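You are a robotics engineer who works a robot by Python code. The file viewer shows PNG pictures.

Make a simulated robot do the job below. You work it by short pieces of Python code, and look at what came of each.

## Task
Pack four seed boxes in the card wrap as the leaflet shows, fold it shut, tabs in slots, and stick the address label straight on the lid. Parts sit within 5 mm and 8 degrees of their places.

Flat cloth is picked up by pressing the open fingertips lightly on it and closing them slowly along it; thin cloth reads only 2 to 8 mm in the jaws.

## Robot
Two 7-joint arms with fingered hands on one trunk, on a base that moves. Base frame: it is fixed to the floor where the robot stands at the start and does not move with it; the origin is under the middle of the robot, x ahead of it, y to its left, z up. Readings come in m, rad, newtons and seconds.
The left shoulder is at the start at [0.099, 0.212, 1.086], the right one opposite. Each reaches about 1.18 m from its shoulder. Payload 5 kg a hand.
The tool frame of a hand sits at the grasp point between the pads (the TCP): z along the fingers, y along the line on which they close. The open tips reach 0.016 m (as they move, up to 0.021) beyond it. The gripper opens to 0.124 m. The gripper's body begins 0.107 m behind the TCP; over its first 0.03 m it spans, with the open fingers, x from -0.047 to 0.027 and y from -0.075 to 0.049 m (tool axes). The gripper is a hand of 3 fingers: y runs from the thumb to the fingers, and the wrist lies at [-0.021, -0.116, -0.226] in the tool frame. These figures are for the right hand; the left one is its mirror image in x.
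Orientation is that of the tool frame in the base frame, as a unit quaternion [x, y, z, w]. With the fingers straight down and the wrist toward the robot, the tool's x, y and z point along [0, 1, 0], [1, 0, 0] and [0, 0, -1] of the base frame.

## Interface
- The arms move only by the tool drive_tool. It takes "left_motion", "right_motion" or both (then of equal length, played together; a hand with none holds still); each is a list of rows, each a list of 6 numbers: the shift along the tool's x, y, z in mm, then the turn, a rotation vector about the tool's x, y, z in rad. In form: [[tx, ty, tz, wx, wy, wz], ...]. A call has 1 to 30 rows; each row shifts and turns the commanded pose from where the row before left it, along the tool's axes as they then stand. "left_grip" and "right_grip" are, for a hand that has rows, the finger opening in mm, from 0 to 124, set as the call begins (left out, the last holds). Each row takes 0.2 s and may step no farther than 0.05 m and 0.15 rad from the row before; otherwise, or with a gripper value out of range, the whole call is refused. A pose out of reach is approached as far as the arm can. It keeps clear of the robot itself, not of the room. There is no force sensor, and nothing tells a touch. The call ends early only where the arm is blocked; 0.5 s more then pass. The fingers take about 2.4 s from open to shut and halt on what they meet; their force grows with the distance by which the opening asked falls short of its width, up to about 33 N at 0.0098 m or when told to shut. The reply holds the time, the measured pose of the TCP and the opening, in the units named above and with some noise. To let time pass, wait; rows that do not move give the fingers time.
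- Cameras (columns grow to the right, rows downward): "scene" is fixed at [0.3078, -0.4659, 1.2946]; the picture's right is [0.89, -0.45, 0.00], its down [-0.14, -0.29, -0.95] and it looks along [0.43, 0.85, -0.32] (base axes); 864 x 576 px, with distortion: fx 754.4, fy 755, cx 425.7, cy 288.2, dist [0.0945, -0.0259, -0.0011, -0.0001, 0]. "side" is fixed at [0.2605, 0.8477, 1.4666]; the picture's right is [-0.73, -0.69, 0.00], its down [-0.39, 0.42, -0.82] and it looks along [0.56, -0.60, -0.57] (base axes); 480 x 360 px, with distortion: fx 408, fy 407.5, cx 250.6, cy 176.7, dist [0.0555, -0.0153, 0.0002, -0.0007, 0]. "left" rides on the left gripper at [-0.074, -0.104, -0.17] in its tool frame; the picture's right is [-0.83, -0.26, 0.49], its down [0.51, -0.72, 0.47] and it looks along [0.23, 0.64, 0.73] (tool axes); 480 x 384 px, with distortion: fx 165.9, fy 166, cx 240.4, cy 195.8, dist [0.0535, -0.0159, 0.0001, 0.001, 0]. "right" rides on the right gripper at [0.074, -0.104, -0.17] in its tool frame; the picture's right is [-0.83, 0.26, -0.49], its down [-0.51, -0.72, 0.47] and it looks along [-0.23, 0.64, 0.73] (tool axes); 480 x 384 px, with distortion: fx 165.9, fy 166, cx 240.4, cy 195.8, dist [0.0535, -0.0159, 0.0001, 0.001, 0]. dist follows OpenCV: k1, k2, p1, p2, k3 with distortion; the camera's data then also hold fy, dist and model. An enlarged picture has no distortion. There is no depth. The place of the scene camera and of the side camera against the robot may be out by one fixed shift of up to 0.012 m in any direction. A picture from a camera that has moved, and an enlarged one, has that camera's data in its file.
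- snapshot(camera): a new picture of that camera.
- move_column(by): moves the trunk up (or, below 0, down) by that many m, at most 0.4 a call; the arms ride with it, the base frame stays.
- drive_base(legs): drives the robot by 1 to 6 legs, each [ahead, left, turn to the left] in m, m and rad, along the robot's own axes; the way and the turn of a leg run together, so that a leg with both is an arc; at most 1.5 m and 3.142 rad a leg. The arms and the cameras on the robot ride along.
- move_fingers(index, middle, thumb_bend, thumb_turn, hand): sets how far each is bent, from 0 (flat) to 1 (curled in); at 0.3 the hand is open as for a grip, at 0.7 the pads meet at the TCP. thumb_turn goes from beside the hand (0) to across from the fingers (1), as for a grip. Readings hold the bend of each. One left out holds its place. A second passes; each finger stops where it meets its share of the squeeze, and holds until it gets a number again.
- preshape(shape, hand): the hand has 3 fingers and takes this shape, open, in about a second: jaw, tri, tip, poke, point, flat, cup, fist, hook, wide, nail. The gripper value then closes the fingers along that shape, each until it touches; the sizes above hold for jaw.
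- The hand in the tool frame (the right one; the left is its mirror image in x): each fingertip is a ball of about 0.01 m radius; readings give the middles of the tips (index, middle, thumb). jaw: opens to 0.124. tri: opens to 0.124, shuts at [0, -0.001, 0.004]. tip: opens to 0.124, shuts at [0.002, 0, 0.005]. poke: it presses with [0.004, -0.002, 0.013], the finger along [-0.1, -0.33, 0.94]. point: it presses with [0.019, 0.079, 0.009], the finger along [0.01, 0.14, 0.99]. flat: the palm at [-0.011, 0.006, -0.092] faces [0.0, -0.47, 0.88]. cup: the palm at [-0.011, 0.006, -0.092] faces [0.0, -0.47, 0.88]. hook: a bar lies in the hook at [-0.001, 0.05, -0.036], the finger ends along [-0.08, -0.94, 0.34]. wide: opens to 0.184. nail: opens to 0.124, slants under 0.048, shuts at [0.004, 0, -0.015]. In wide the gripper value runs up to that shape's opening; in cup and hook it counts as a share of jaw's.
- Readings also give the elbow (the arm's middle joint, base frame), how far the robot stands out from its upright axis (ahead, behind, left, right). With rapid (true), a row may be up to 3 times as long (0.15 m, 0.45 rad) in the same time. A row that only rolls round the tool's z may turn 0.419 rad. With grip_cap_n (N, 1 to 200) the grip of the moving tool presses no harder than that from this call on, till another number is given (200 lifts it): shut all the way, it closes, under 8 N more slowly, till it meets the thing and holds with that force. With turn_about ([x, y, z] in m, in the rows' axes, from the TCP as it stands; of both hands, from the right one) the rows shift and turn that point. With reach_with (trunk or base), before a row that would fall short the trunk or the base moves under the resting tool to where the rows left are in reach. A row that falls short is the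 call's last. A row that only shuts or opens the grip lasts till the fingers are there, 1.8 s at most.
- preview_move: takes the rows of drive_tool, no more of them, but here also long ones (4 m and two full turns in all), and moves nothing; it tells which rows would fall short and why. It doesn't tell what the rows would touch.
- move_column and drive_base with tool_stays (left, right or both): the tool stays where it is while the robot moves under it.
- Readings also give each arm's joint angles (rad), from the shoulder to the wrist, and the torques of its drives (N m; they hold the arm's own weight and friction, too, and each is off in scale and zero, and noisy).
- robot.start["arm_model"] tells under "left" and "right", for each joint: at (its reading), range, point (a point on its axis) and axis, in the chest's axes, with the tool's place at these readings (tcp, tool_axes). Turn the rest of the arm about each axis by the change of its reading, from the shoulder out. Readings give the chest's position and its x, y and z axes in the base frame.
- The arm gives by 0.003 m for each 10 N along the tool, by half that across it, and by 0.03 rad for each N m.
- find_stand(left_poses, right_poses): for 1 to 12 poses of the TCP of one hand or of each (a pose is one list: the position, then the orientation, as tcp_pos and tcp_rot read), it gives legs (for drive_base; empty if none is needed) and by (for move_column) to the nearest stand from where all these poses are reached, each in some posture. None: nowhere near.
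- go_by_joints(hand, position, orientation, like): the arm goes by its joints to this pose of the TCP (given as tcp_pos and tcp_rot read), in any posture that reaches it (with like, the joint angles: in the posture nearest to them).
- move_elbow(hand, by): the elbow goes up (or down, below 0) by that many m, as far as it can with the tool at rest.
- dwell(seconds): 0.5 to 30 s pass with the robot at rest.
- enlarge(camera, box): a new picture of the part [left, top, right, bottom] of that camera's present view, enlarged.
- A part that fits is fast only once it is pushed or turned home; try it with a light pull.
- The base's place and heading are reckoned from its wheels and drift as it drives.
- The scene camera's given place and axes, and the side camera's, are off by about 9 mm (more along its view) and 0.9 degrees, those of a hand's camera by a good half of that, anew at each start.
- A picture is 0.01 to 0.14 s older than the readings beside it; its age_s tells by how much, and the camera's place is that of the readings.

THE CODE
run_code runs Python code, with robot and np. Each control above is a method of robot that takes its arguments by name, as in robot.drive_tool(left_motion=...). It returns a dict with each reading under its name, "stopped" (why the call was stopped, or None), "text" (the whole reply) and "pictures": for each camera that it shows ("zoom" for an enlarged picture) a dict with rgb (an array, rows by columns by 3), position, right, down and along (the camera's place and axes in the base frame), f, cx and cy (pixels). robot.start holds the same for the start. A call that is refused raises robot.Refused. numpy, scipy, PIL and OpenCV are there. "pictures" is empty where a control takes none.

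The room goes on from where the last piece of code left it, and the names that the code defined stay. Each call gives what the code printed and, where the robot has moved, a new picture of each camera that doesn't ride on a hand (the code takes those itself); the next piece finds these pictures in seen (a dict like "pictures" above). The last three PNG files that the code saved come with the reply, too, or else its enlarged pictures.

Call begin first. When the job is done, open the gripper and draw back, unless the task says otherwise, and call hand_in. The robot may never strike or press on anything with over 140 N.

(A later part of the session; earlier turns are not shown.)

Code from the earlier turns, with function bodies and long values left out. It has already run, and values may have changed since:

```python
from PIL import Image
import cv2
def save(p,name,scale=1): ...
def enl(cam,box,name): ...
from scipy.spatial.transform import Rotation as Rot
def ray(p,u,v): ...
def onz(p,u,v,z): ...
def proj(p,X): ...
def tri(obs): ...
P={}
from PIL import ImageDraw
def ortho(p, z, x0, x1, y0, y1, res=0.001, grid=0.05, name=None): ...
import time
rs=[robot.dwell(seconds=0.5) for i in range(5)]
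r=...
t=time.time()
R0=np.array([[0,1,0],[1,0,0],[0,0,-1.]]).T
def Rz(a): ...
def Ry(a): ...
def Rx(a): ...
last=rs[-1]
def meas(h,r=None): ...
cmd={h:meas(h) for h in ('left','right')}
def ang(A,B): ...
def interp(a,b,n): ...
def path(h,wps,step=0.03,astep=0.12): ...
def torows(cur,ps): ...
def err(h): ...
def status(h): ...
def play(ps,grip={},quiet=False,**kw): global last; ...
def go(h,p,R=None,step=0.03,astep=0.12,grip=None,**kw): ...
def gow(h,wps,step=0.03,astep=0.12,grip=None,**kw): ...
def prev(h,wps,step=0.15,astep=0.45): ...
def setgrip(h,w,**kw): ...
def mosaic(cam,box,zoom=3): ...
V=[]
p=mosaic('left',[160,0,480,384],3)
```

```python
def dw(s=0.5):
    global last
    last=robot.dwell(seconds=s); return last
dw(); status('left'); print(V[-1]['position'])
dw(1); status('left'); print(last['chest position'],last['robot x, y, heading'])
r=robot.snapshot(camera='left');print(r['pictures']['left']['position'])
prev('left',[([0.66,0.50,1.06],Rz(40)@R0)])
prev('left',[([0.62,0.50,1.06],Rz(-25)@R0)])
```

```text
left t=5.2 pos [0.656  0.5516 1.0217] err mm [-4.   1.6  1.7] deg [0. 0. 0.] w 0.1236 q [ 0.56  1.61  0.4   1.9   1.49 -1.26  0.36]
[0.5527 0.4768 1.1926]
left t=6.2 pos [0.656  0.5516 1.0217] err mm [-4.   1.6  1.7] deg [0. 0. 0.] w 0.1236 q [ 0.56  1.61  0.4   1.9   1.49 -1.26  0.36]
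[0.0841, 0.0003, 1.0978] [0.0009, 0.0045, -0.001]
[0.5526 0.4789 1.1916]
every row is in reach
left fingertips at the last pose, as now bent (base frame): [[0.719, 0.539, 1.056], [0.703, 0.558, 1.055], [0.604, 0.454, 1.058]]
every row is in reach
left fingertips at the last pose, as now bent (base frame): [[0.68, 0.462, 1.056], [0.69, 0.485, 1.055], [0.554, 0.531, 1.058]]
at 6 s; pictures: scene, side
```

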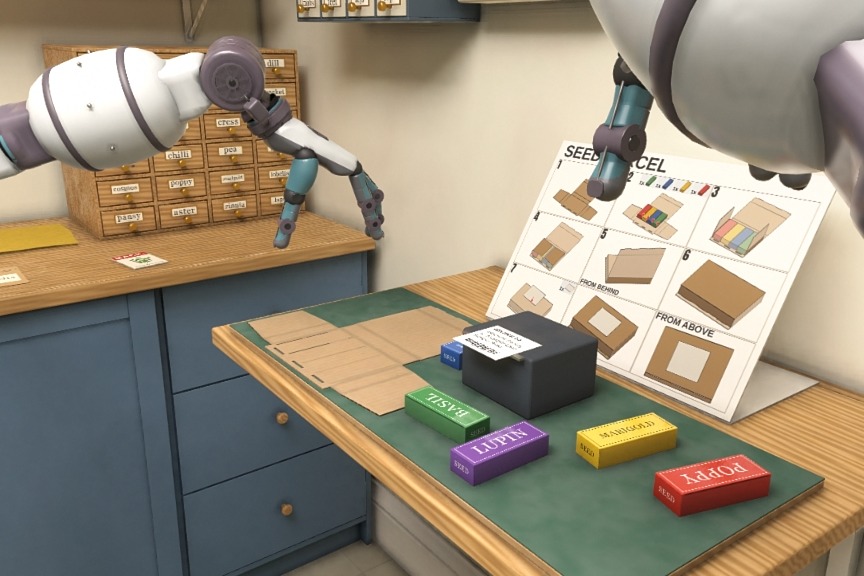

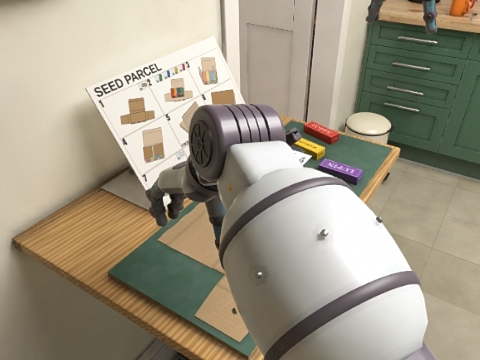

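```python
V=V[:1]
def view(h,box,zoom=3):
    dw(0.6); status(h)
    p=mosaic(h,box,zoom); p['tcp']=meas(h); V.append(p); return p
V[0]['tcp']=meas('left',rs[-1])
view('left',[160,0,480,384])
go('left',[0.66,0.50,1.06],Rz(40)@R0); p1=view('left',[160,0,480,384])
go('left',[0.62,0.50,1.06],Rz(-25)@R0); p2=view('left',[160,0,480,384])
go('left',[0.66,0.36,1.08],Rz(10)@R0); p3=view('left',[160,0,480,384])
def sheet(ps,name,h=480):
    ims=[Image.fromarray(p['rgb']) if isinstance(p,dict) else p for p in ps]
    ims=[i.resize((int(i.width*h/i.height),h),Image.LANCZOS) for i in ims]
    S=Image.new('RGB',(sum(i.width for i in ims),h));x=0
    for i in ims: S.paste(i,(x,0));x+=i.width
    S.save(name)
sheet([p1,p2,p3],'a.png')
```

```text
left t=6.8 pos [0.656  0.5516 1.0217] err mm [-4.   1.6  1.7] deg [0. 0. 0.] w 0.1236 q [ 0.56  1.61  0.4   1.9   1.49 -1.26  0.36]
left t=8.6 pos [0.6595 0.5006 1.0607] err mm [-0.5  0.6  0.7] deg [-0.  -0.4  0.1] w 0.1236 q [ 0.44  1.95  0.41  2.02  1.37 -1.4   1.32]
left t=9.2 pos [0.6622 0.5013 1.0592] err mm [ 2.2  1.3 -0.8] deg [-0.  -0.4 -0.2] w 0.1236 q [ 0.44  1.95  0.41  2.02  1.37 -1.39  1.32]
left t=11.6 pos [0.6201 0.5013 1.0586] err mm [ 0.1  1.3 -1.4] deg [ 0.1 -0.4 -0.2] w 0.1236 q [ 0.61  1.6   0.44  1.92  1.78 -1.3  -0.05]
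left t=12.2 pos [0.6201 0.5013 1.0588] err mm [ 0.1  1.3 -1.2] deg [-0.1 -0.3 -0.1] w 0.1236 q [ 0.61  1.6   0.44  1.92  1.78 -1.3  -0.05]
left t=14.1 pos [0.6585 0.3622 1.0792] err mm [-1.5  2.2 -0.8] deg [-0.   0.2  0.1] w 0.1236 q [ 0.41  2.08  0.47  2.12  1.56 -1.11  1.03]
left t=14.7 pos [0.6587 0.3617 1.0793] err mm [-1.3  1.7 -0.7] deg [-0.   0.2 -0. ] w 0.1236 q [ 0.41  2.08  0.47  2.12  1.56 -1.11  1.03]
at 15 s; pictures: scene, side, a.png
```

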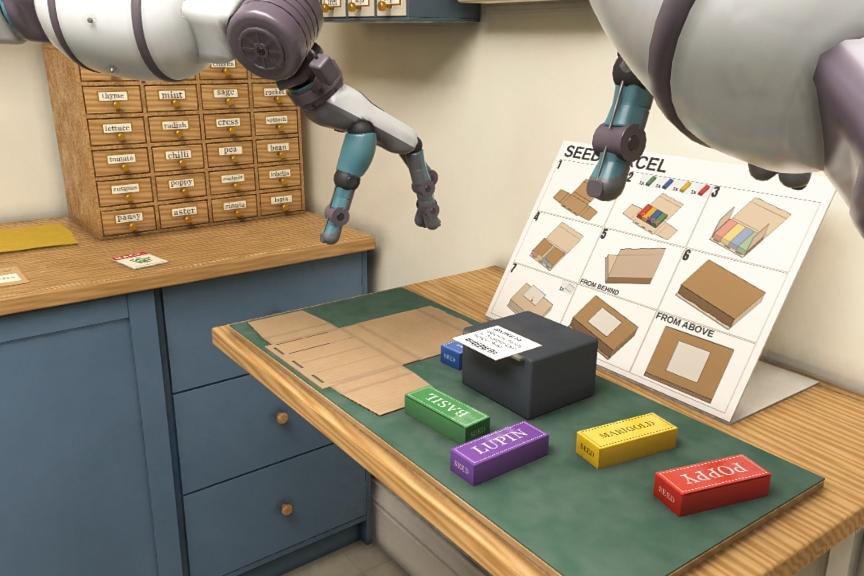

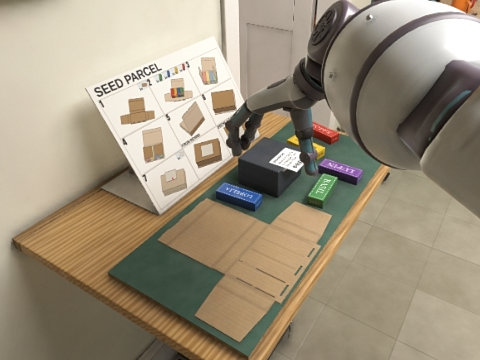

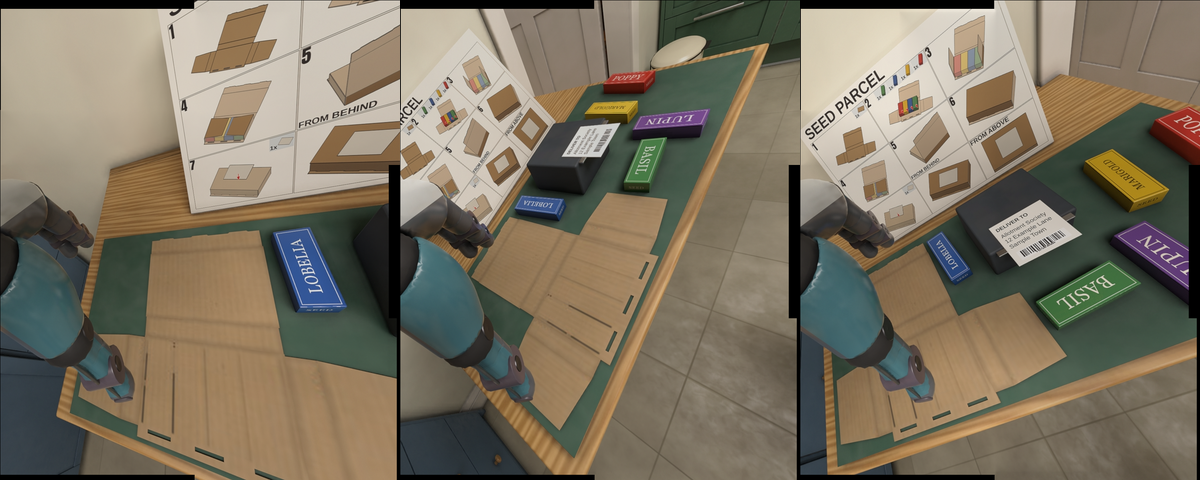

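```python
p=mosaic('side',[80,30,400,350],3); V.append(p)
go('left',[0.56,0.60,1.12],Rz(10)@R0)
pl=view('left',[160,0,480,384])
for t in [([0.66,-0.08,1.08],Rz(0)@R0),([0.68,0.0,1.06],Rz(-30)@R0),([0.62,0.10,1.06],Rz(25)@R0),([0.64,0.26,1.06],Rz(10)@R0)]:
    prev('right',[t])
go('right',[0.66,-0.08,1.08],Rz(0)@R0); p1=view('right',[0,0,320,384])
go('right',[0.68,0.0,1.06],Rz(-30)@R0); p2=view('right',[0,0,320,384])
sheet([pl,p1,p2],'a.png')
```

```text
left t=17.1 pos [0.557  0.6021 1.1166] err mm [-3.   2.1 -3.4] deg [-0.1  0.1 -0. ] w 0.1236 q [ 0.94  1.38  0.52  1.93  1.36 -1.82  0.39]
left t=17.7 pos [0.5568 0.6025 1.1165] err mm [-3.2  2.5 -3.5] deg [-0.   0.2 -0. ] w 0.1236 q [ 0.94  1.39  0.52  1.93  1.36 -1.82  0.39]
every row is in reach
right fingertips at the last pose, as now bent (base frame): [[0.732, -0.07, 1.077], [0.733, -0.095, 1.076], [0.589, -0.079, 1.079]]
every row is in reach
right fingertips at the last pose, as now bent (base frame): [[0.747, -0.026, 1.057], [0.735, -0.049, 1.056], [0.619, 0.037, 1.059]]
every row is in reach
right fingertips at the last pose, as now bent (base frame): [[0.682, 0.139, 1.057], [0.693, 0.117, 1.056], [0.556, 0.071, 1.059]]
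every row is in reach
right fingertips at the last pose, as now bent (base frame): [[0.709, 0.283, 1.057], [0.715, 0.258, 1.056], [0.57, 0.249, 1.059]]
right t=19.1 pos [ 0.6605 -0.0811  1.0797] err mm [ 0.5 -1.1 -0.3] deg [ 0.  -0.2  0. ] w 0.1237 q [ 2.4   0.75 -1.25  2.13 -1.86  1.74 -1.84]
right t=19.7 pos [ 0.6607 -0.0811  1.0798] err mm [ 0.7 -1.1 -0.2] deg [0. 0. 0.] w 0.1237 q [ 2.4   0.75 -1.25  2.13 -1.85  1.74 -1.84]
right t=21.2 pos [0.6803 0.0017 1.0607] err mm [0.3 1.7 0.7] deg [0.3 0.  0. ] w 0.1237 q [ 2.61  0.47 -1.57  1.97 -1.76  1.86 -1.21]
right t=21.8 pos [0.6806 0.0014 1.0608] err mm [0.6 1.4 0.8] deg [0.3 0.  0. ] w 0.1237 q [ 2.61  0.47 -1.57  1.97 -1.76  1.86 -1.21]
at 22 s; pictures: scene, side, a.png
```

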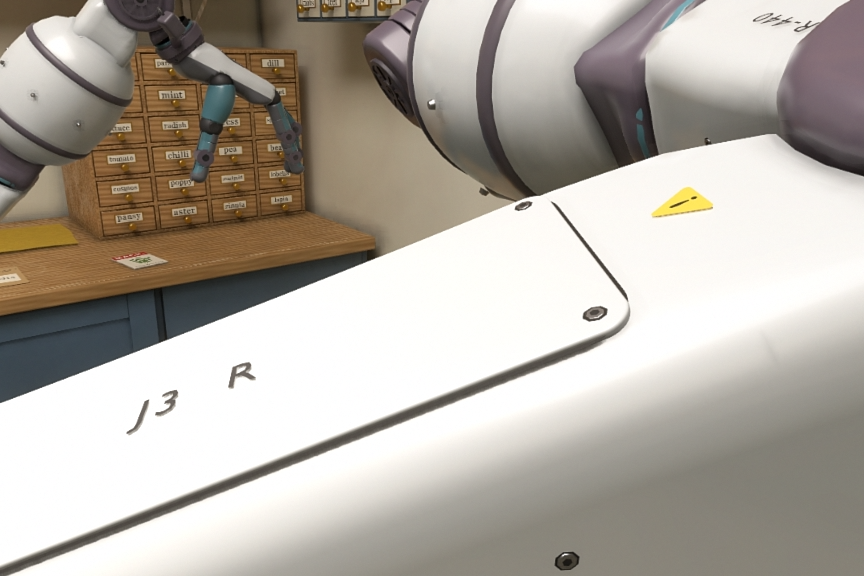

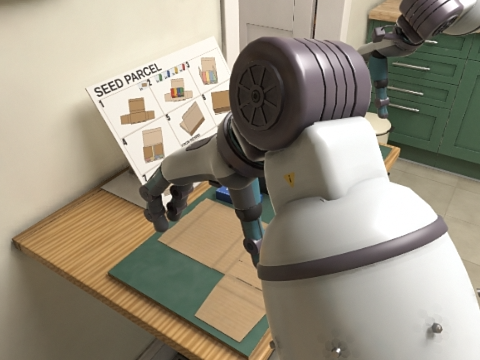

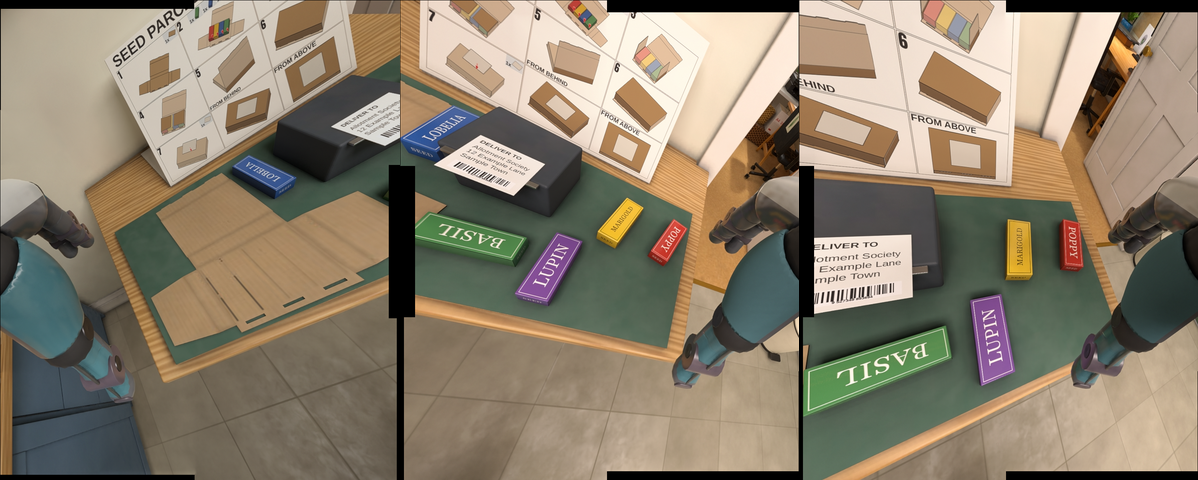

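```python
print(last['right_elbow'],last['left_elbow'])
go('right',[0.62,0.10,1.06],Rz(25)@R0); p1=view('right',[0,0,320,384]);print(last['right_elbow'])
go('right',[0.64,0.26,1.06],Rz(10)@R0); p2=view('right',[0,0,320,384]);print(last['right_elbow'])
go('right',[0.66,0.30,1.04],Rz(-20)@R0); p3=view('right',[0,0,320,384]);print(last['right_elbow'])
sheet([p1,p2,p3],'a.png')
```

```text
[0.5035, -0.3969, 1.2602] [0.1534, 0.6818, 1.0154]
right t=23.9 pos [0.6201 0.1027 1.0596] err mm [ 0.1  2.7 -0.4] deg [-0.2 -0.3  0.3] w 0.1237 q [ 2.53  0.49 -1.45  2.08 -1.78  1.42 -1.94]
right t=24.5 pos [0.6201 0.1028 1.0596] err mm [ 0.1  2.8 -0.4] deg [-0.1 -0.2  0.2] w 0.1237 q [ 2.53  0.49 -1.45  2.08 -1.78  1.42 -1.94]
[0.5123, -0.4057, 1.2316]
right t=26.2 pos [0.6386 0.2624 1.0611] err mm [-1.4  2.4  1.1] deg [-0.2 -0.  -0. ] w 0.1238 q [ 2.58  0.09 -1.51  1.76 -1.83  1.56 -1.64]
right t=26.8 pos [0.6382 0.2621 1.061 ] err mm [-1.8  2.1  1. ] deg [-0.1 -0.1  0.1] w 0.1238 q [ 2.58  0.09 -1.51  1.76 -1.83  1.55 -1.63]
[0.546, -0.2204, 1.262]
right t=28.3 pos [0.6597 0.3018 1.0398] err mm [-0.3  1.8 -0.2] deg [ 0.3  0.2 -0.2] w 0.1238 q [ 2.6  -0.11 -1.57  1.52 -1.78  1.78 -1.23]
right t=28.9 pos [0.6597 0.3021 1.0399] err mm [-0.3  2.1 -0.1] deg [0.3 0.1 0. ] w 0.1238 q [ 2.6  -0.11 -1.57  1.52 -1.78  1.78 -1.23]
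[0.5354, -0.1216, 1.2626]
at 29 s; pictures: scene, side, a.png
```

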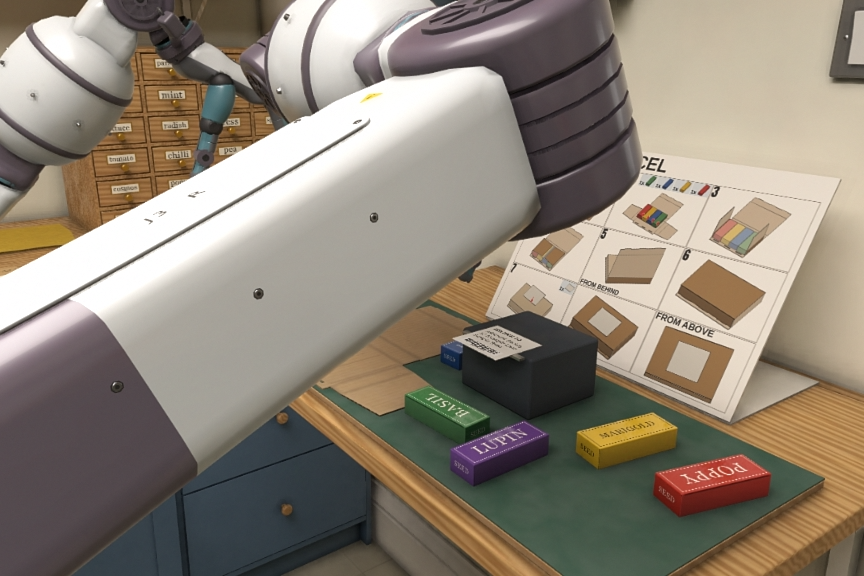

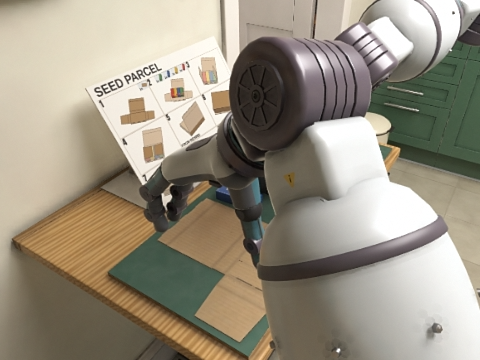

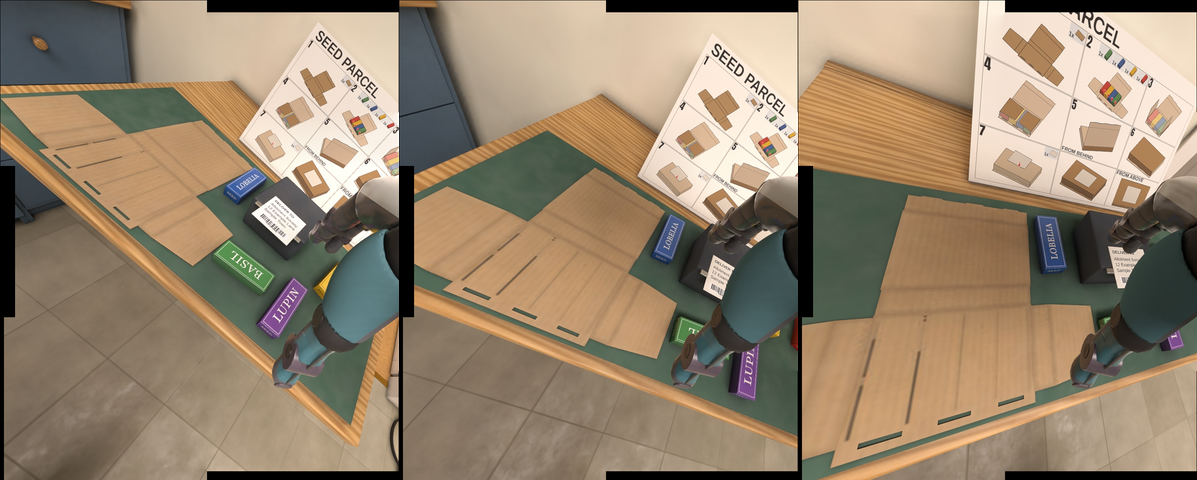

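```python
s0=dict(P['scene0']);s0['cam']='scene';V.append(s0)
s1=dict(P['sc_wrap']);s1['cam']='scene';V.append(s1)
s2=mosaic('scene',[400,170,864,520],2);V.append(s2)
TL=tri([(P['scene0'],562,140),(P['side0'],85,88)]);TR=tri([(P['scene0'],841,177),(P['side0'],213,36)]);BL=tri([(P['scene0'],486,316),(P['side0'],160,214)])
print(TL,TR,BL)
lab=[tri([(P['scene0'],453,338),(V[0],349/0.7,312/0.7)]),tri([(P['scene0'],496,360),(V[0],406/0.7,260/0.7)])];print(lab)
print(tri([(P['scene0'],740,454),(V[0],495/0.7,134/0.7)]),tri([(P['scene0'],654,473),(V[0],523/0.7,175/0.7)]))
def rect(p,o,u,v,w,h,res):
    a=np.arange(0,w,res);b=np.arange(0,h,res);B,A=np.meshgrid(b,a,indexing='ij')
    X=o+A[...,None]*u+B[...,None]*v
    uv=proj(p,X.reshape(-1,3)).astype(np.float32);dep=(X.reshape(-1,3)-p['position'])@p['along']
    uv[dep<0.02]=-1000
    return cv2.remap(p['rgb'],uv[:,0].reshape(A.shape),uv[:,1].reshape(A.shape),cv2.INTER_CUBIC)
Image.new('RGB',(8,8)).save('a.png')
```

```text
(array([1.0369, 0.5066, 1.1358]), [2.6, 2.6]) (array([1.1101, 0.0926, 1.1379]), [3.7, 3.7]) (array([0.8875, 0.4758, 0.8757]), [0.2, 0.2])
[(array([0.6954, 0.2382, 0.9602]), [2.9, 2.9]), (array([0.7088, 0.1612, 0.964 ]), [1.2, 1.2])]
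(array([ 0.842 , -0.0456,  0.9285]), [2.3, 2.3]) (array([ 0.7672, -0.0201,  0.9151]), [3.2, 3.2])
at 29 s; pictures: a.png
```

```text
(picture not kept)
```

```python
from scipy.optimize import least_squares
from scipy.sparse import lil_matrix
def unit(v): v=np.array(v,float);return v/np.linalg.norm(v)
ex=np.array([1.,0,0]);ey=np.array([0,1.,0]);ez=np.array([0,0,1.])
u=unit(TR[0]-TL[0]);v=BL[0]-TL[0];v=unit(v-u*(v@u))
patches={'leaf':(TL[0],u,v,0.42,0.30),
 'label':(np.array([0.80,0.27,0.960]),-ey,-ex,0.14,0.13),
 'green':(np.array([0.70,0.25,0.914]),-ey,-ex,0.15,0.09),
 'purple':(np.array([0.75,0.15,0.914]),-ey,-ex,0.10,0.15),
 'yellow':(np.array([0.87,0.10,0.914]),-ey,-ex,0.08,0.14),
 'red':(np.array([0.89,0.01,0.914]),-ey,-ex,0.09,0.14),
 'blue':(np.array([0.86,0.38,0.914]),-ey,-ex,0.10,0.15),
 'card':(np.array([0.86,0.62,0.886]),-ey,-ex,0.41,0.35)}
def match_all(views,srch=30,half=22,res=0.0005,thr=0.8):
    pts=[];obs=[]
    for nm,(o,u,v,w,h) in patches.items():
        ims=[rect(p,o,u,v,w,h,res) for p in views]
        G=[cv2.GaussianBlur(i.astype(np.float32),(0,0),1.2) for i in ims]
        valid=[cv2.erode((i.max(2)>3).astype(np.uint8),np.ones((2*half+3,)*2,np.uint8)) for i in ims]
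        refs={'leaf':[0,4,12 if False else 7],'label':[4],'green':[7],'purple':[7],'yellow':[4],'red':[0],'blue':[2],'card':[6,10]}[nm]
        used=[]
        for ri in refs:
            g=cv2.cvtColor(ims[ri],cv2.COLOR_RGB2GRAY)
            c=cv2.goodFeaturesToTrack(cv2.GaussianBlur(g,(0,0),1.5),60 if nm in('leaf','card') else 12,0.03,18,mask=valid[ri],blockSize=9)
            if c is None: continue
            for (x,y) in c[:,0].round().astype(int):
                if any(abs(x-a)+abs(y-b)<20 for a,b in used):continue
                if x<half+2 or y<half+2 or x>=g.shape[1]-half-2 or y>=g.shape[0]-half-2: continue
                T=cv2.cvtColor(G[ri][y-half:y+half+1,x-half:x+half+1],cv2.COLOR_RGB2GRAY);ob=[]
                for k,p in enumerate(views):
                    if not valid[k][y,x]: continue
                    xa,ya=max(0,x-half-srch),max(0,y-half-srch)
                    S=cv2.cvtColor(G[k][ya:y+half+srch+1,xa:x+half+srch+1],cv2.COLOR_RGB2GRAY)
                    m=cv2.matchTemplate(S,T,cv2.TM_CCOEFF_NORMED);j,i=np.unravel_index(m.argmax(),m.shape)
                    if m[j,i]<thr or j in(0,m.shape[0]-1) or i in (0,m.shape[1]-1): continue
                    dx=0.5*(m[j,i-1]-m[j,i+1])/(m[j,i-1]-2*m[j,i]+m[j,i+1]-1e-9);dy=0.5*(m[j-1,i]-m[j+1,i])/(m[j-1,i]-2*m[j,i]+m[j+1,i]-1e-9)
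                    X=o+u*res*(xa+i+half+dx)+v*res*(ya+j+half+dy)
                    ob.append((k,proj(p,X)[0]))
                if len(ob)>=4:
                    used.append((x,y))
                    for k,q in ob: obs.append((len(pts),k,q))
                    pts.append((nm,o+u*res*x+v*res*y))
    return pts,obs
print([(i,p['cam']) for i,p in enumerate(V)])
pts,obs=match_all(V)
import collections
print(len(pts),len(obs),collections.Counter(n for n,_ in pts),collections.Counter(k for _,k,_ in obs))
CAL={c:np.zeros(6) for c in('left','right','scene','side')}
def fix(p,c=None,cal=None):
    c=(cal or CAL)[c or p['cam']]
    A=np.stack([p['right'],p['down'],p['along']],1);U,_,Vt=np.linalg.svd(A);A=U@Vt
    B=A@Rot.from_rotvec(c[3:]).as_matrix()
    q=dict(p);q['position']=np.array(p['position'])+A@c[:3];q['right'],q['down'],q['along']=B.T
    return q
def ba(pts,obs,sig_t=0.0004,sig_r=0.001):
    cams=list(CAL);nv=len(V)
    oi=np.array([o[0] for o in obs]);ok=np.array([o[1] for o in obs]);oq=np.array([o[2] for o in obs])
    x0=np.r_[np.concatenate([CAL[c] for c in cams]),np.zeros(6*nv),np.array([p[1] for p in pts]).ravel()]
    def f(x):
        X=x[24+6*nv:].reshape(-1,3);r=np.zeros((len(obs),2))
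        for k,p in enumerate(V):
            m=ok==k
            if not m.any(): continue
            ci=cams.index(p['cam']);c=x[6*ci:6*ci+6]+(x[24+6*k:30+6*k] if p['cam'] in('left','right') else 0)
            q=fix(p,'c',{'c':c});r[m]=(proj(q,X[oi[m]])-oq[m])/p['f']*1000
        pr=x[:24].reshape(4,6)/np.array([.008]*3+[.015]*3);pv=x[24:24+6*nv].reshape(-1,6)/np.array([sig_t]*3+[sig_r]*3)
        return np.r_[r.ravel(),pr.ravel(),pv.ravel()]
    J=lil_matrix((2*len(obs)+24+6*nv,len(x0)),dtype=int)
    for n,(i,k,_) in enumerate(obs):
        ci=cams.index(V[k]['cam']);J[2*n:2*n+2,6*ci:6*ci+6]=1;J[2*n:2*n+2,24+6*k:30+6*k]=1;J[2*n:2*n+2,24+6*nv+3*i:27+6*nv+3*i]=1
    for n in range(24+6*nv):J[2*len(obs)+n,n]=1
    from scipy.optimize._numdiff import approx_derivative,group_columns
    g=group_columns(J);x=x0.copy()
    for it in range(25):
        r=f(x);Jm=approx_derivative(f,x,method='2-point',abs_step=1e-6,sparsity=(J,g)).tocsr()
        e=np.linalg.norm(r[:2*len(obs)].reshape(-1,2),axis=1);s=max(1.0,10*0.7**it)
        w=np.r_[np.repeat(1/(1+(e/s)**2),2),np.ones(24+6*nv)]
        JW=Jm.multiply(w[:,None]).tocsr();H=(JW.T@Jm).toarray();x=x-np.linalg.solve(H+1e-3*np.eye(len(x)),JW.T@r)
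    for i,c in enumerate(cams):CAL[c]=x[6*i:6*i+6];print(c,(CAL[c][:3]*1000).round(1),np.degrees(CAL[c][3:]).round(2))
    print('median mrad',np.median(e),'inl',(e<2).mean())
    print((x[24:24+6*nv].reshape(-1,6)*np.array([1000]*3+[57.3]*3)).round(2))
    return x[24+6*nv:].reshape(-1,3),x[24:24+6*nv].reshape(-1,6),e,oi
X,dV,e,oi=ba(pts,obs)
for nm in patches:
    m=np.array([p[0]==nm and (e[oi==i]<2).sum()>=4 for i,p in enumerate(pts)])
    if m.any():print(nm,m.sum(),np.median(X[m],0),np.sort(X[m][:,2]).round(4) if nm!='leaf' else '')
```

```text
[(0, 'left'), (1, 'left'), (2, 'left'), (3, 'left'), (4, 'left'), (5, 'side'), (6, 'left'), (7, 'right'), (8, 'right'), (9, 'right'), (10, 'right'), (11, 'right'), (12, 'scene'), (13, 'scene'), (14, 'scene')]
228 2076 Counter({'leaf': 92, 'card': 70, 'label': 12, 'purple': 12, 'blue': 12, 'red': 11, 'yellow': 10, 'green': 9}) Counter({3: 210, 0: 205, 5: 191, 4: 169, 12: 161, 11: 160, 6: 147, 9: 133, 1: 132, 10: 124, 14: 124, 7: 115, 8: 83, 2: 69, 13: 53})
left [-0.1 -1.9 10.5] [0.49 0.37 0.16]
right [-2.7  2.4  5.2] [-0.03  0.19  0.11]
scene [  0.6  -2.  -13.7] [ 0.24 -0.28 -0.49]
side [-1.1 -9.3  2.9] [-0.31  0.2   0.29]
median mrad 0.15328057465884584 inl 0.9773603082851637
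[[ 0.24  0.25  0.15  0.02 -0.02 -0.01]
 [ 0.77 -0.56 -0.28  0.04  0.01  0.02]
 [ 0.01 -0.11  0.29  0.03 -0.03 -0.02]
 [ 0.38  0.54  0.66 -0.01  0.07  0.06]
 [-0.8  -0.61 -0.31 -0.03 -0.01  0.03]
 [ 0.    0.    0.    0.    0.    0.  ]
 [-0.59  0.49 -0.48 -0.06 -0.02 -0.08]
 [-0.07 -0.06 -0.    0.03 -0.   -0.06]
 [-0.31  0.2  -0.06  0.01 -0.03 -0.08]
 [ 0.02 -0.01 -0.5   0.02  0.07  0.08]
 [ 0.1   0.28  0.55 -0.05 -0.06  0.03]
 [ 0.25 -0.41  0.03 -0.01  0.02  0.03]
 [ 0.    0.    0.    0.    0.    0.  ]
 [ 0.    0.    0.    0.    0.    0.  ]
 [ 0.    0.    0.    0.    0.    0.  ]]
leaf 91 [0.9924 0.2802 1.0178] 
label 12 [0.7151 0.2107 0.9681] [0.968  0.968  0.9681 0.9681 0.9681 0.9681 0.9681 0.9682 0.9682 0.9682 0.9682 0.9683]
green 9 [0.6577 0.1772 0.9164] [0.9163 0.9163 0.9163 0.9164 0.9164 0.9164 0.9164 0.9164 0.9164]
purple 12 [0.6756 0.0903 0.9163] [0.9163 0.9163 0.9163 0.9163 0.9163 0.9163 0.9163 0.9163 0.9164 0.9164 0.9164 0.9164]
yellow 10 [0.8094 0.0556 0.9162] [0.9157 0.916  0.916  0.9161 0.9162 0.9162 0.9162 0.9162 0.9163 0.9163]
red 11 [ 0.8197 -0.0385  0.9161] [0.9159 0.9161 0.9161 0.9161 0.9161 0.9161 0.9161 0.9161 0.9161 0.9161 0.9161]
blue 12 [0.7817 0.3298 0.9164] [0.9164 0.9164 0.9164 0.9164 0.9164 0.9164 0.9164 0.9164 0.9164 0.9164 0.9164 0.9164]
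card 67 [0.6845 0.3399 0.8947] [0.8937 0.8938 0.894  0.8941 0.8941 0.8942 0.8942 0.8943 0.8944 0.8944 0.8944 0.8945 0.8945 0.8945 0.8945 0.8945 0.8945 0.8945 0.8946 0.8946 0.8946 0.8946
 0.8946 0.8946 0.8946 0.8946 0.8946 0.8946 0.8946 0.8946 0.8947 0.8947 0.8947 0.8947 0.8947 0.8947 0.8947 0.8947 0.8947 0.8947 0.8948 0.9061 0.9157 0.916
 0.9162 0.9162 0.9162 0.9163 0.9163 0.9163 0.9163 0.9163 0.9163 0.9164 0.9164 0.9164 0.9164 0.9164 0.9164 0.9165 0.9165 0.9165 0.9165 0.9165 0.9165 0.9166
 0.9166]
at 29 s; pictures: none, as the robot has not moved
```

```python
for t in [([0.68,0.10,1.10],Ry(-40)@R0),([0.64,0.05,1.10],Rx(30)@R0)]: prev('right',[t])
for t in [([0.66,0.46,1.08],Ry(-40)@R0),([0.62,0.46,1.08],Rx(-30)@Rz(10)@R0)]: prev('left',[t])
go('right',[0.68,0.10,1.10],Ry(-40)@R0); p1=view('right',[0,60,320,384]);print(last['right_elbow'])
go('right',[0.64,0.05,1.10],Rx(30)@R0); p2=view('right',[0,0,320,384]);print(last['right_elbow'])
go('right',[0.62,-0.12,1.12],Rz(0)@R0)
go('left',[0.66,0.46,1.08],Ry(-40)@R0); p3=view('left',[160,60,480,384])
go('left',[0.62,0.46,1.08],Rx(-30)@Rz(10)@R0); p4=view('left',[160,0,480,384])
sheet([p1,p2,p3,p4],'a.png',300)
pts,obs=match_all([fix(p) for p in V],srch=40)
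X,dV,e,oi=ba(pts,obs)
for nm in patches:
    m=np.array([p[0]==nm and (e[oi==i]<2).sum()>=4 for i,p in enumerate(pts)])
    if m.any():print(nm,m.sum(),np.median(X[m],0),np.percentile(X[m][:,2],25).round(4))
```

```text
every row is in reach
right fingertips at the last pose, as now bent (base frame): [[0.738, 0.11, 1.143], [0.739, 0.085, 1.143], [0.627, 0.101, 1.053]]
every row is in reach
right fingertips at the last pose, as now bent (base frame): [[0.712, 0.061, 1.101], [0.713, 0.04, 1.088], [0.569, 0.052, 1.099]]
every row is in reach
left fingertips at the last pose, as now bent (base frame): [[0.716, 0.451, 1.122], [0.718, 0.476, 1.122], [0.605, 0.46, 1.031]]
every row is in reach
left fingertips at the last pose, as now bent (base frame): [[0.691, 0.461, 1.074], [0.688, 0.482, 1.061], [0.548, 0.449, 1.084]]
right t=30.8 pos [0.678  0.1018 1.0986] err mm [-2.   1.8 -1.4] deg [-0.  -0.1  0.3] w 0.1238 q [ 2.79  0.34 -1.82  2.24 -2.44  1.66 -1.19]
right t=31.4 pos [0.6779 0.102  1.0981] err mm [-2.1  2.  -1.9] deg [-0.1  0.1  0. ] w 0.1238 q [ 2.79  0.34 -1.82  2.24 -2.43  1.66 -1.19]
[0.4889, -0.3368, 1.3319]
right t=33.5 pos [0.6402 0.0527 1.1016] err mm [0.2 2.7 1.6] deg [ 0.1 -0.1 -0. ] w 0.1238 q [ 2.49  0.74 -1.39  2.18 -1.83  1.25 -1.41]
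right t=34.1 pos [0.6403 0.0527 1.1014] err mm [0.3 2.7 1.4] deg [0.2 0.2 0. ] w 0.1238 q [ 2.49  0.74 -1.39  2.18 -1.82  1.25 -1.41]
[0.4614, -0.5093, 1.1956]
right t=35.8 pos [ 0.6203 -0.1181  1.1206] err mm [0.3 1.9 0.6] deg [ 0.1 -0.2  0.2] w 0.1238 q [ 2.68  0.88 -1.46  2.19 -1.67  1.62 -1.84]
left t=37.5 pos [0.6574 0.4606 1.0799] err mm [-2.6  0.6 -0.1] deg [0.3 0.1 0. ] w 0.1236 q [ 0.84  0.92  0.5   2.33  0.86 -1.28  0.36]
left t=38.1 pos [0.657  0.4606 1.0796] err mm [-3.   0.6 -0.4] deg [ 0.   0.1 -0.1] w 0.1236 q [ 0.84  0.92  0.5   2.33  0.87 -1.28  0.36]
left t=40.2 pos [0.6185 0.4612 1.0786] err mm [-1.5  1.2 -1.4] deg [0.2 0.1 0.1] w 0.1236 q [ 1.16  1.16  0.25  1.96  1.52 -1.72  0.78]
left t=40.8 pos [0.6189 0.4613 1.0783] err mm [-1.1  1.3 -1.7] deg [ 0.1 -0.1  0. ] w 0.1236 q [ 1.16  1.15  0.26  1.96  1.52 -1.71  0.77]
left [ 0.4 -1.6 11.9] [0.48 0.37 0.12]
right [-3.1  2.5  6.4] [-0.01  0.19  0.07]
scene [  1.3  -0.8 -12.7] [ 0.25 -0.3  -0.52]
side [-1.4 -8.3  3.4] [-0.31  0.18  0.25]
median mrad 0.14247632326128207 inl 0.9727793696275072
[[ 0.22  0.27 -0.06  0.02 -0.02 -0.01]
 [ 0.74 -0.44 -0.5   0.04 -0.    0.02]
 [ 0.09 -0.13  0.1   0.03 -0.02 -0.02]
 [ 0.26  0.77  0.39 -0.01  0.06  0.06]
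 [-0.73 -0.67 -0.5  -0.03 -0.02  0.03]
 [ 0.    0.    0.    0.    0.    0.  ]
 [-0.61  0.53 -0.73 -0.08 -0.02 -0.08]
 [-0.26 -0.12  0.02  0.04  0.   -0.06]
 [-0.68  0.16 -0.15  0.03 -0.05 -0.08]
 [ 0.08  0.18 -0.43  0.02  0.06  0.06]
 [-0.07  0.38  0.46 -0.06 -0.07  0.03]
 [-0.14 -0.33 -0.17 -0.01  0.01  0.02]
 [ 0.    0.    0.    0.    0.    0.  ]
 [ 0.    0.    0.    0.    0.    0.  ]
 [ 0.    0.    0.    0.    0.    0.  ]
 [ 0.78 -0.65  0.    0.03  0.05  0.01]
 [ 0.27  0.38  0.28 -0.05  0.01  0.02]
 [ 0.25 -0.16  0.12  0.04 -0.   -0.04]
 [-0.21 -0.17  1.2  -0.02  0.03  0.04]]
leaf 93 [1.0009 0.2954 1.0336] 0.959
label 12 [0.7157 0.2115 0.9669] 0.9668
green 11 [0.6583 0.1708 0.9151] 0.9151
purple 12 [0.676  0.0904 0.9151] 0.915
yellow 11 [0.8059 0.0533 0.9149] 0.9147
red 11 [ 0.8199 -0.0384  0.9149] 0.9149
blue 12 [0.7824 0.3301 0.9151] 0.9151
card 58 [0.7457 0.3347 0.9148] 0.8932
at 41 s; pictures: scene, side, a.png
```

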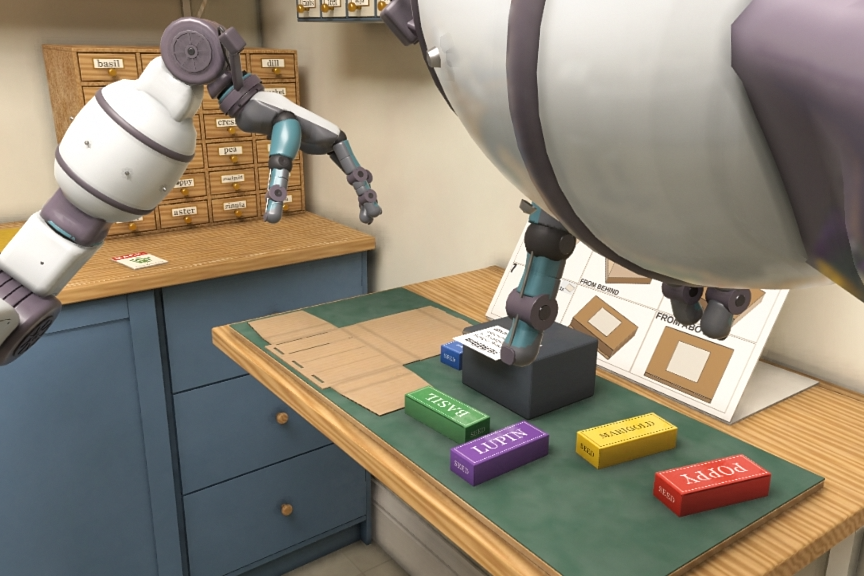

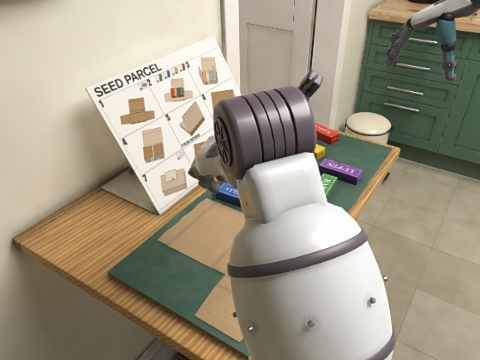

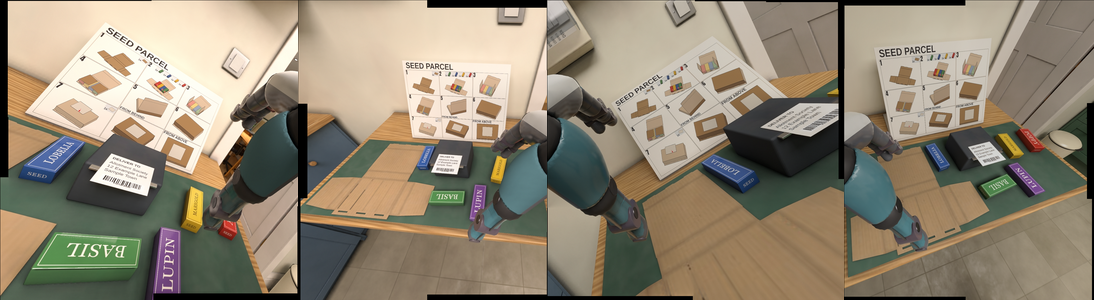

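```python
VF=[fix(p,'c',{'c':CAL[p['cam']]+(dV[k] if p['cam'] in('left','right') else 0)}) for k,p in enumerate(V)]
ZC=0.8933;ZB=0.9151;ZL=0.9669
ortho(VF[6],ZC,0.52,0.87,0.21,0.62,res=0.0004,grid=0.05,name='a.png')
ortho(VF[7],ZB,0.60,0.90,-0.08,0.38,res=0.0004,grid=0.05,name='b.png')
import pickle
pickle.dump(dict(CAL=CAL,VF=VF),open('cal.pkl','wb'))
print(last['left_elbow'],last['right_elbow'])
```

```text
[0.2217, 0.6527, 0.9382] [0.3948, -0.5517, 1.2362]
at 41 s; pictures: a.png, b.png
```

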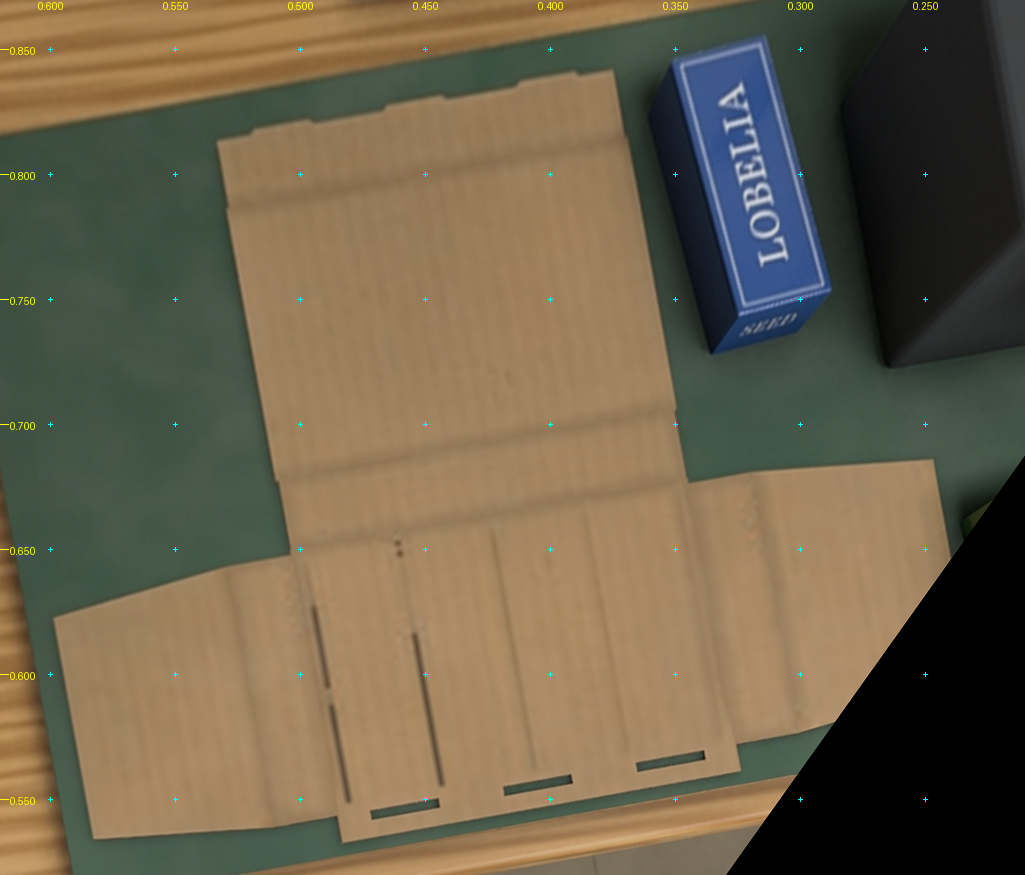

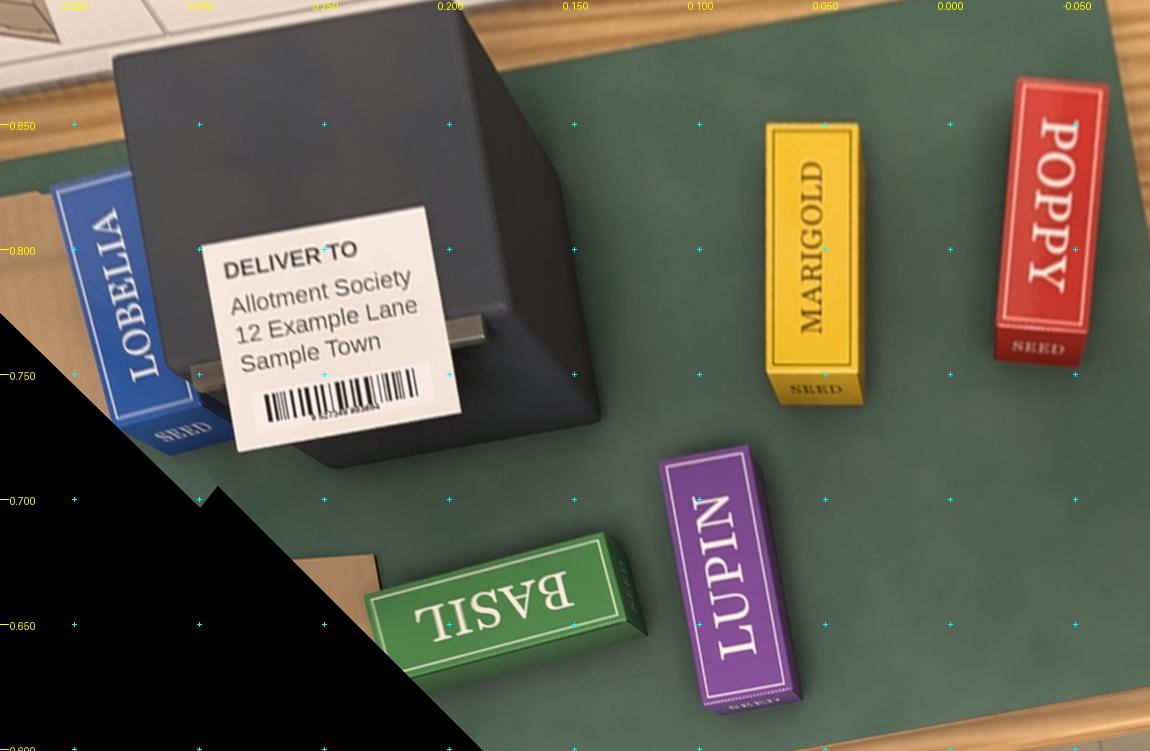

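```python
WO=np.array([0.5476,0.4032,0.890]);WA=10.25
def W(a,b,z=0): return WO+Rz(WA)@np.array([a,b,z])/1000
def toW(p): return (Rz(WA).T@(np.array(p)-WO).T).T*1000
def wortho(p,z,a0,a1,b0,b1,res=0.4,grid=20,name=None,marks=[]):
    im=rect(p,W(a1,b1,z),-Rz(WA)[:,1],-Rz(WA)[:,0],(b1-b0)/1000,(a1-a0)/1000,res/1000)
    I=Image.fromarray(im); d=ImageDraw.Draw(I)
    if grid:
        for x in np.arange(np.ceil(a0/grid)*grid,a1,grid):
            r=(a1-x)/res; d.text((2,r-5),'%d'%x,fill=(255,255,0))
            for y in np.arange(np.ceil(b0/grid)*grid,b1,grid):
                c=(b1-y)/res; d.line([(c-2,r),(c+2,r)],fill=(0,255,255)); d.line([(c,r-2),(c,r+2)],fill=(0,255,255))
        for y in np.arange(np.ceil(b0/grid)*grid,b1,grid):
            c=(b1-y)/res; d.text((c-8,0),'%d'%y,fill=(255,255,0))
    for m in marks: d.line([((b1-b)/res,(a1-a)/res) for a,b in m],fill=(255,0,255))
    if name: I.save(name)
    return I
wortho(VF[10],3.3,-40,320,-240,220,0.4,20,'a.png')
wortho(VF[11],3.3,-20,160,-110,110,0.2,10,'b.png')
wortho(VF[7],76.9,90,280,-290,-90,0.25,10,'c.png')
```

```text
at 41 s; pictures: a.png, b.png, c.png
```

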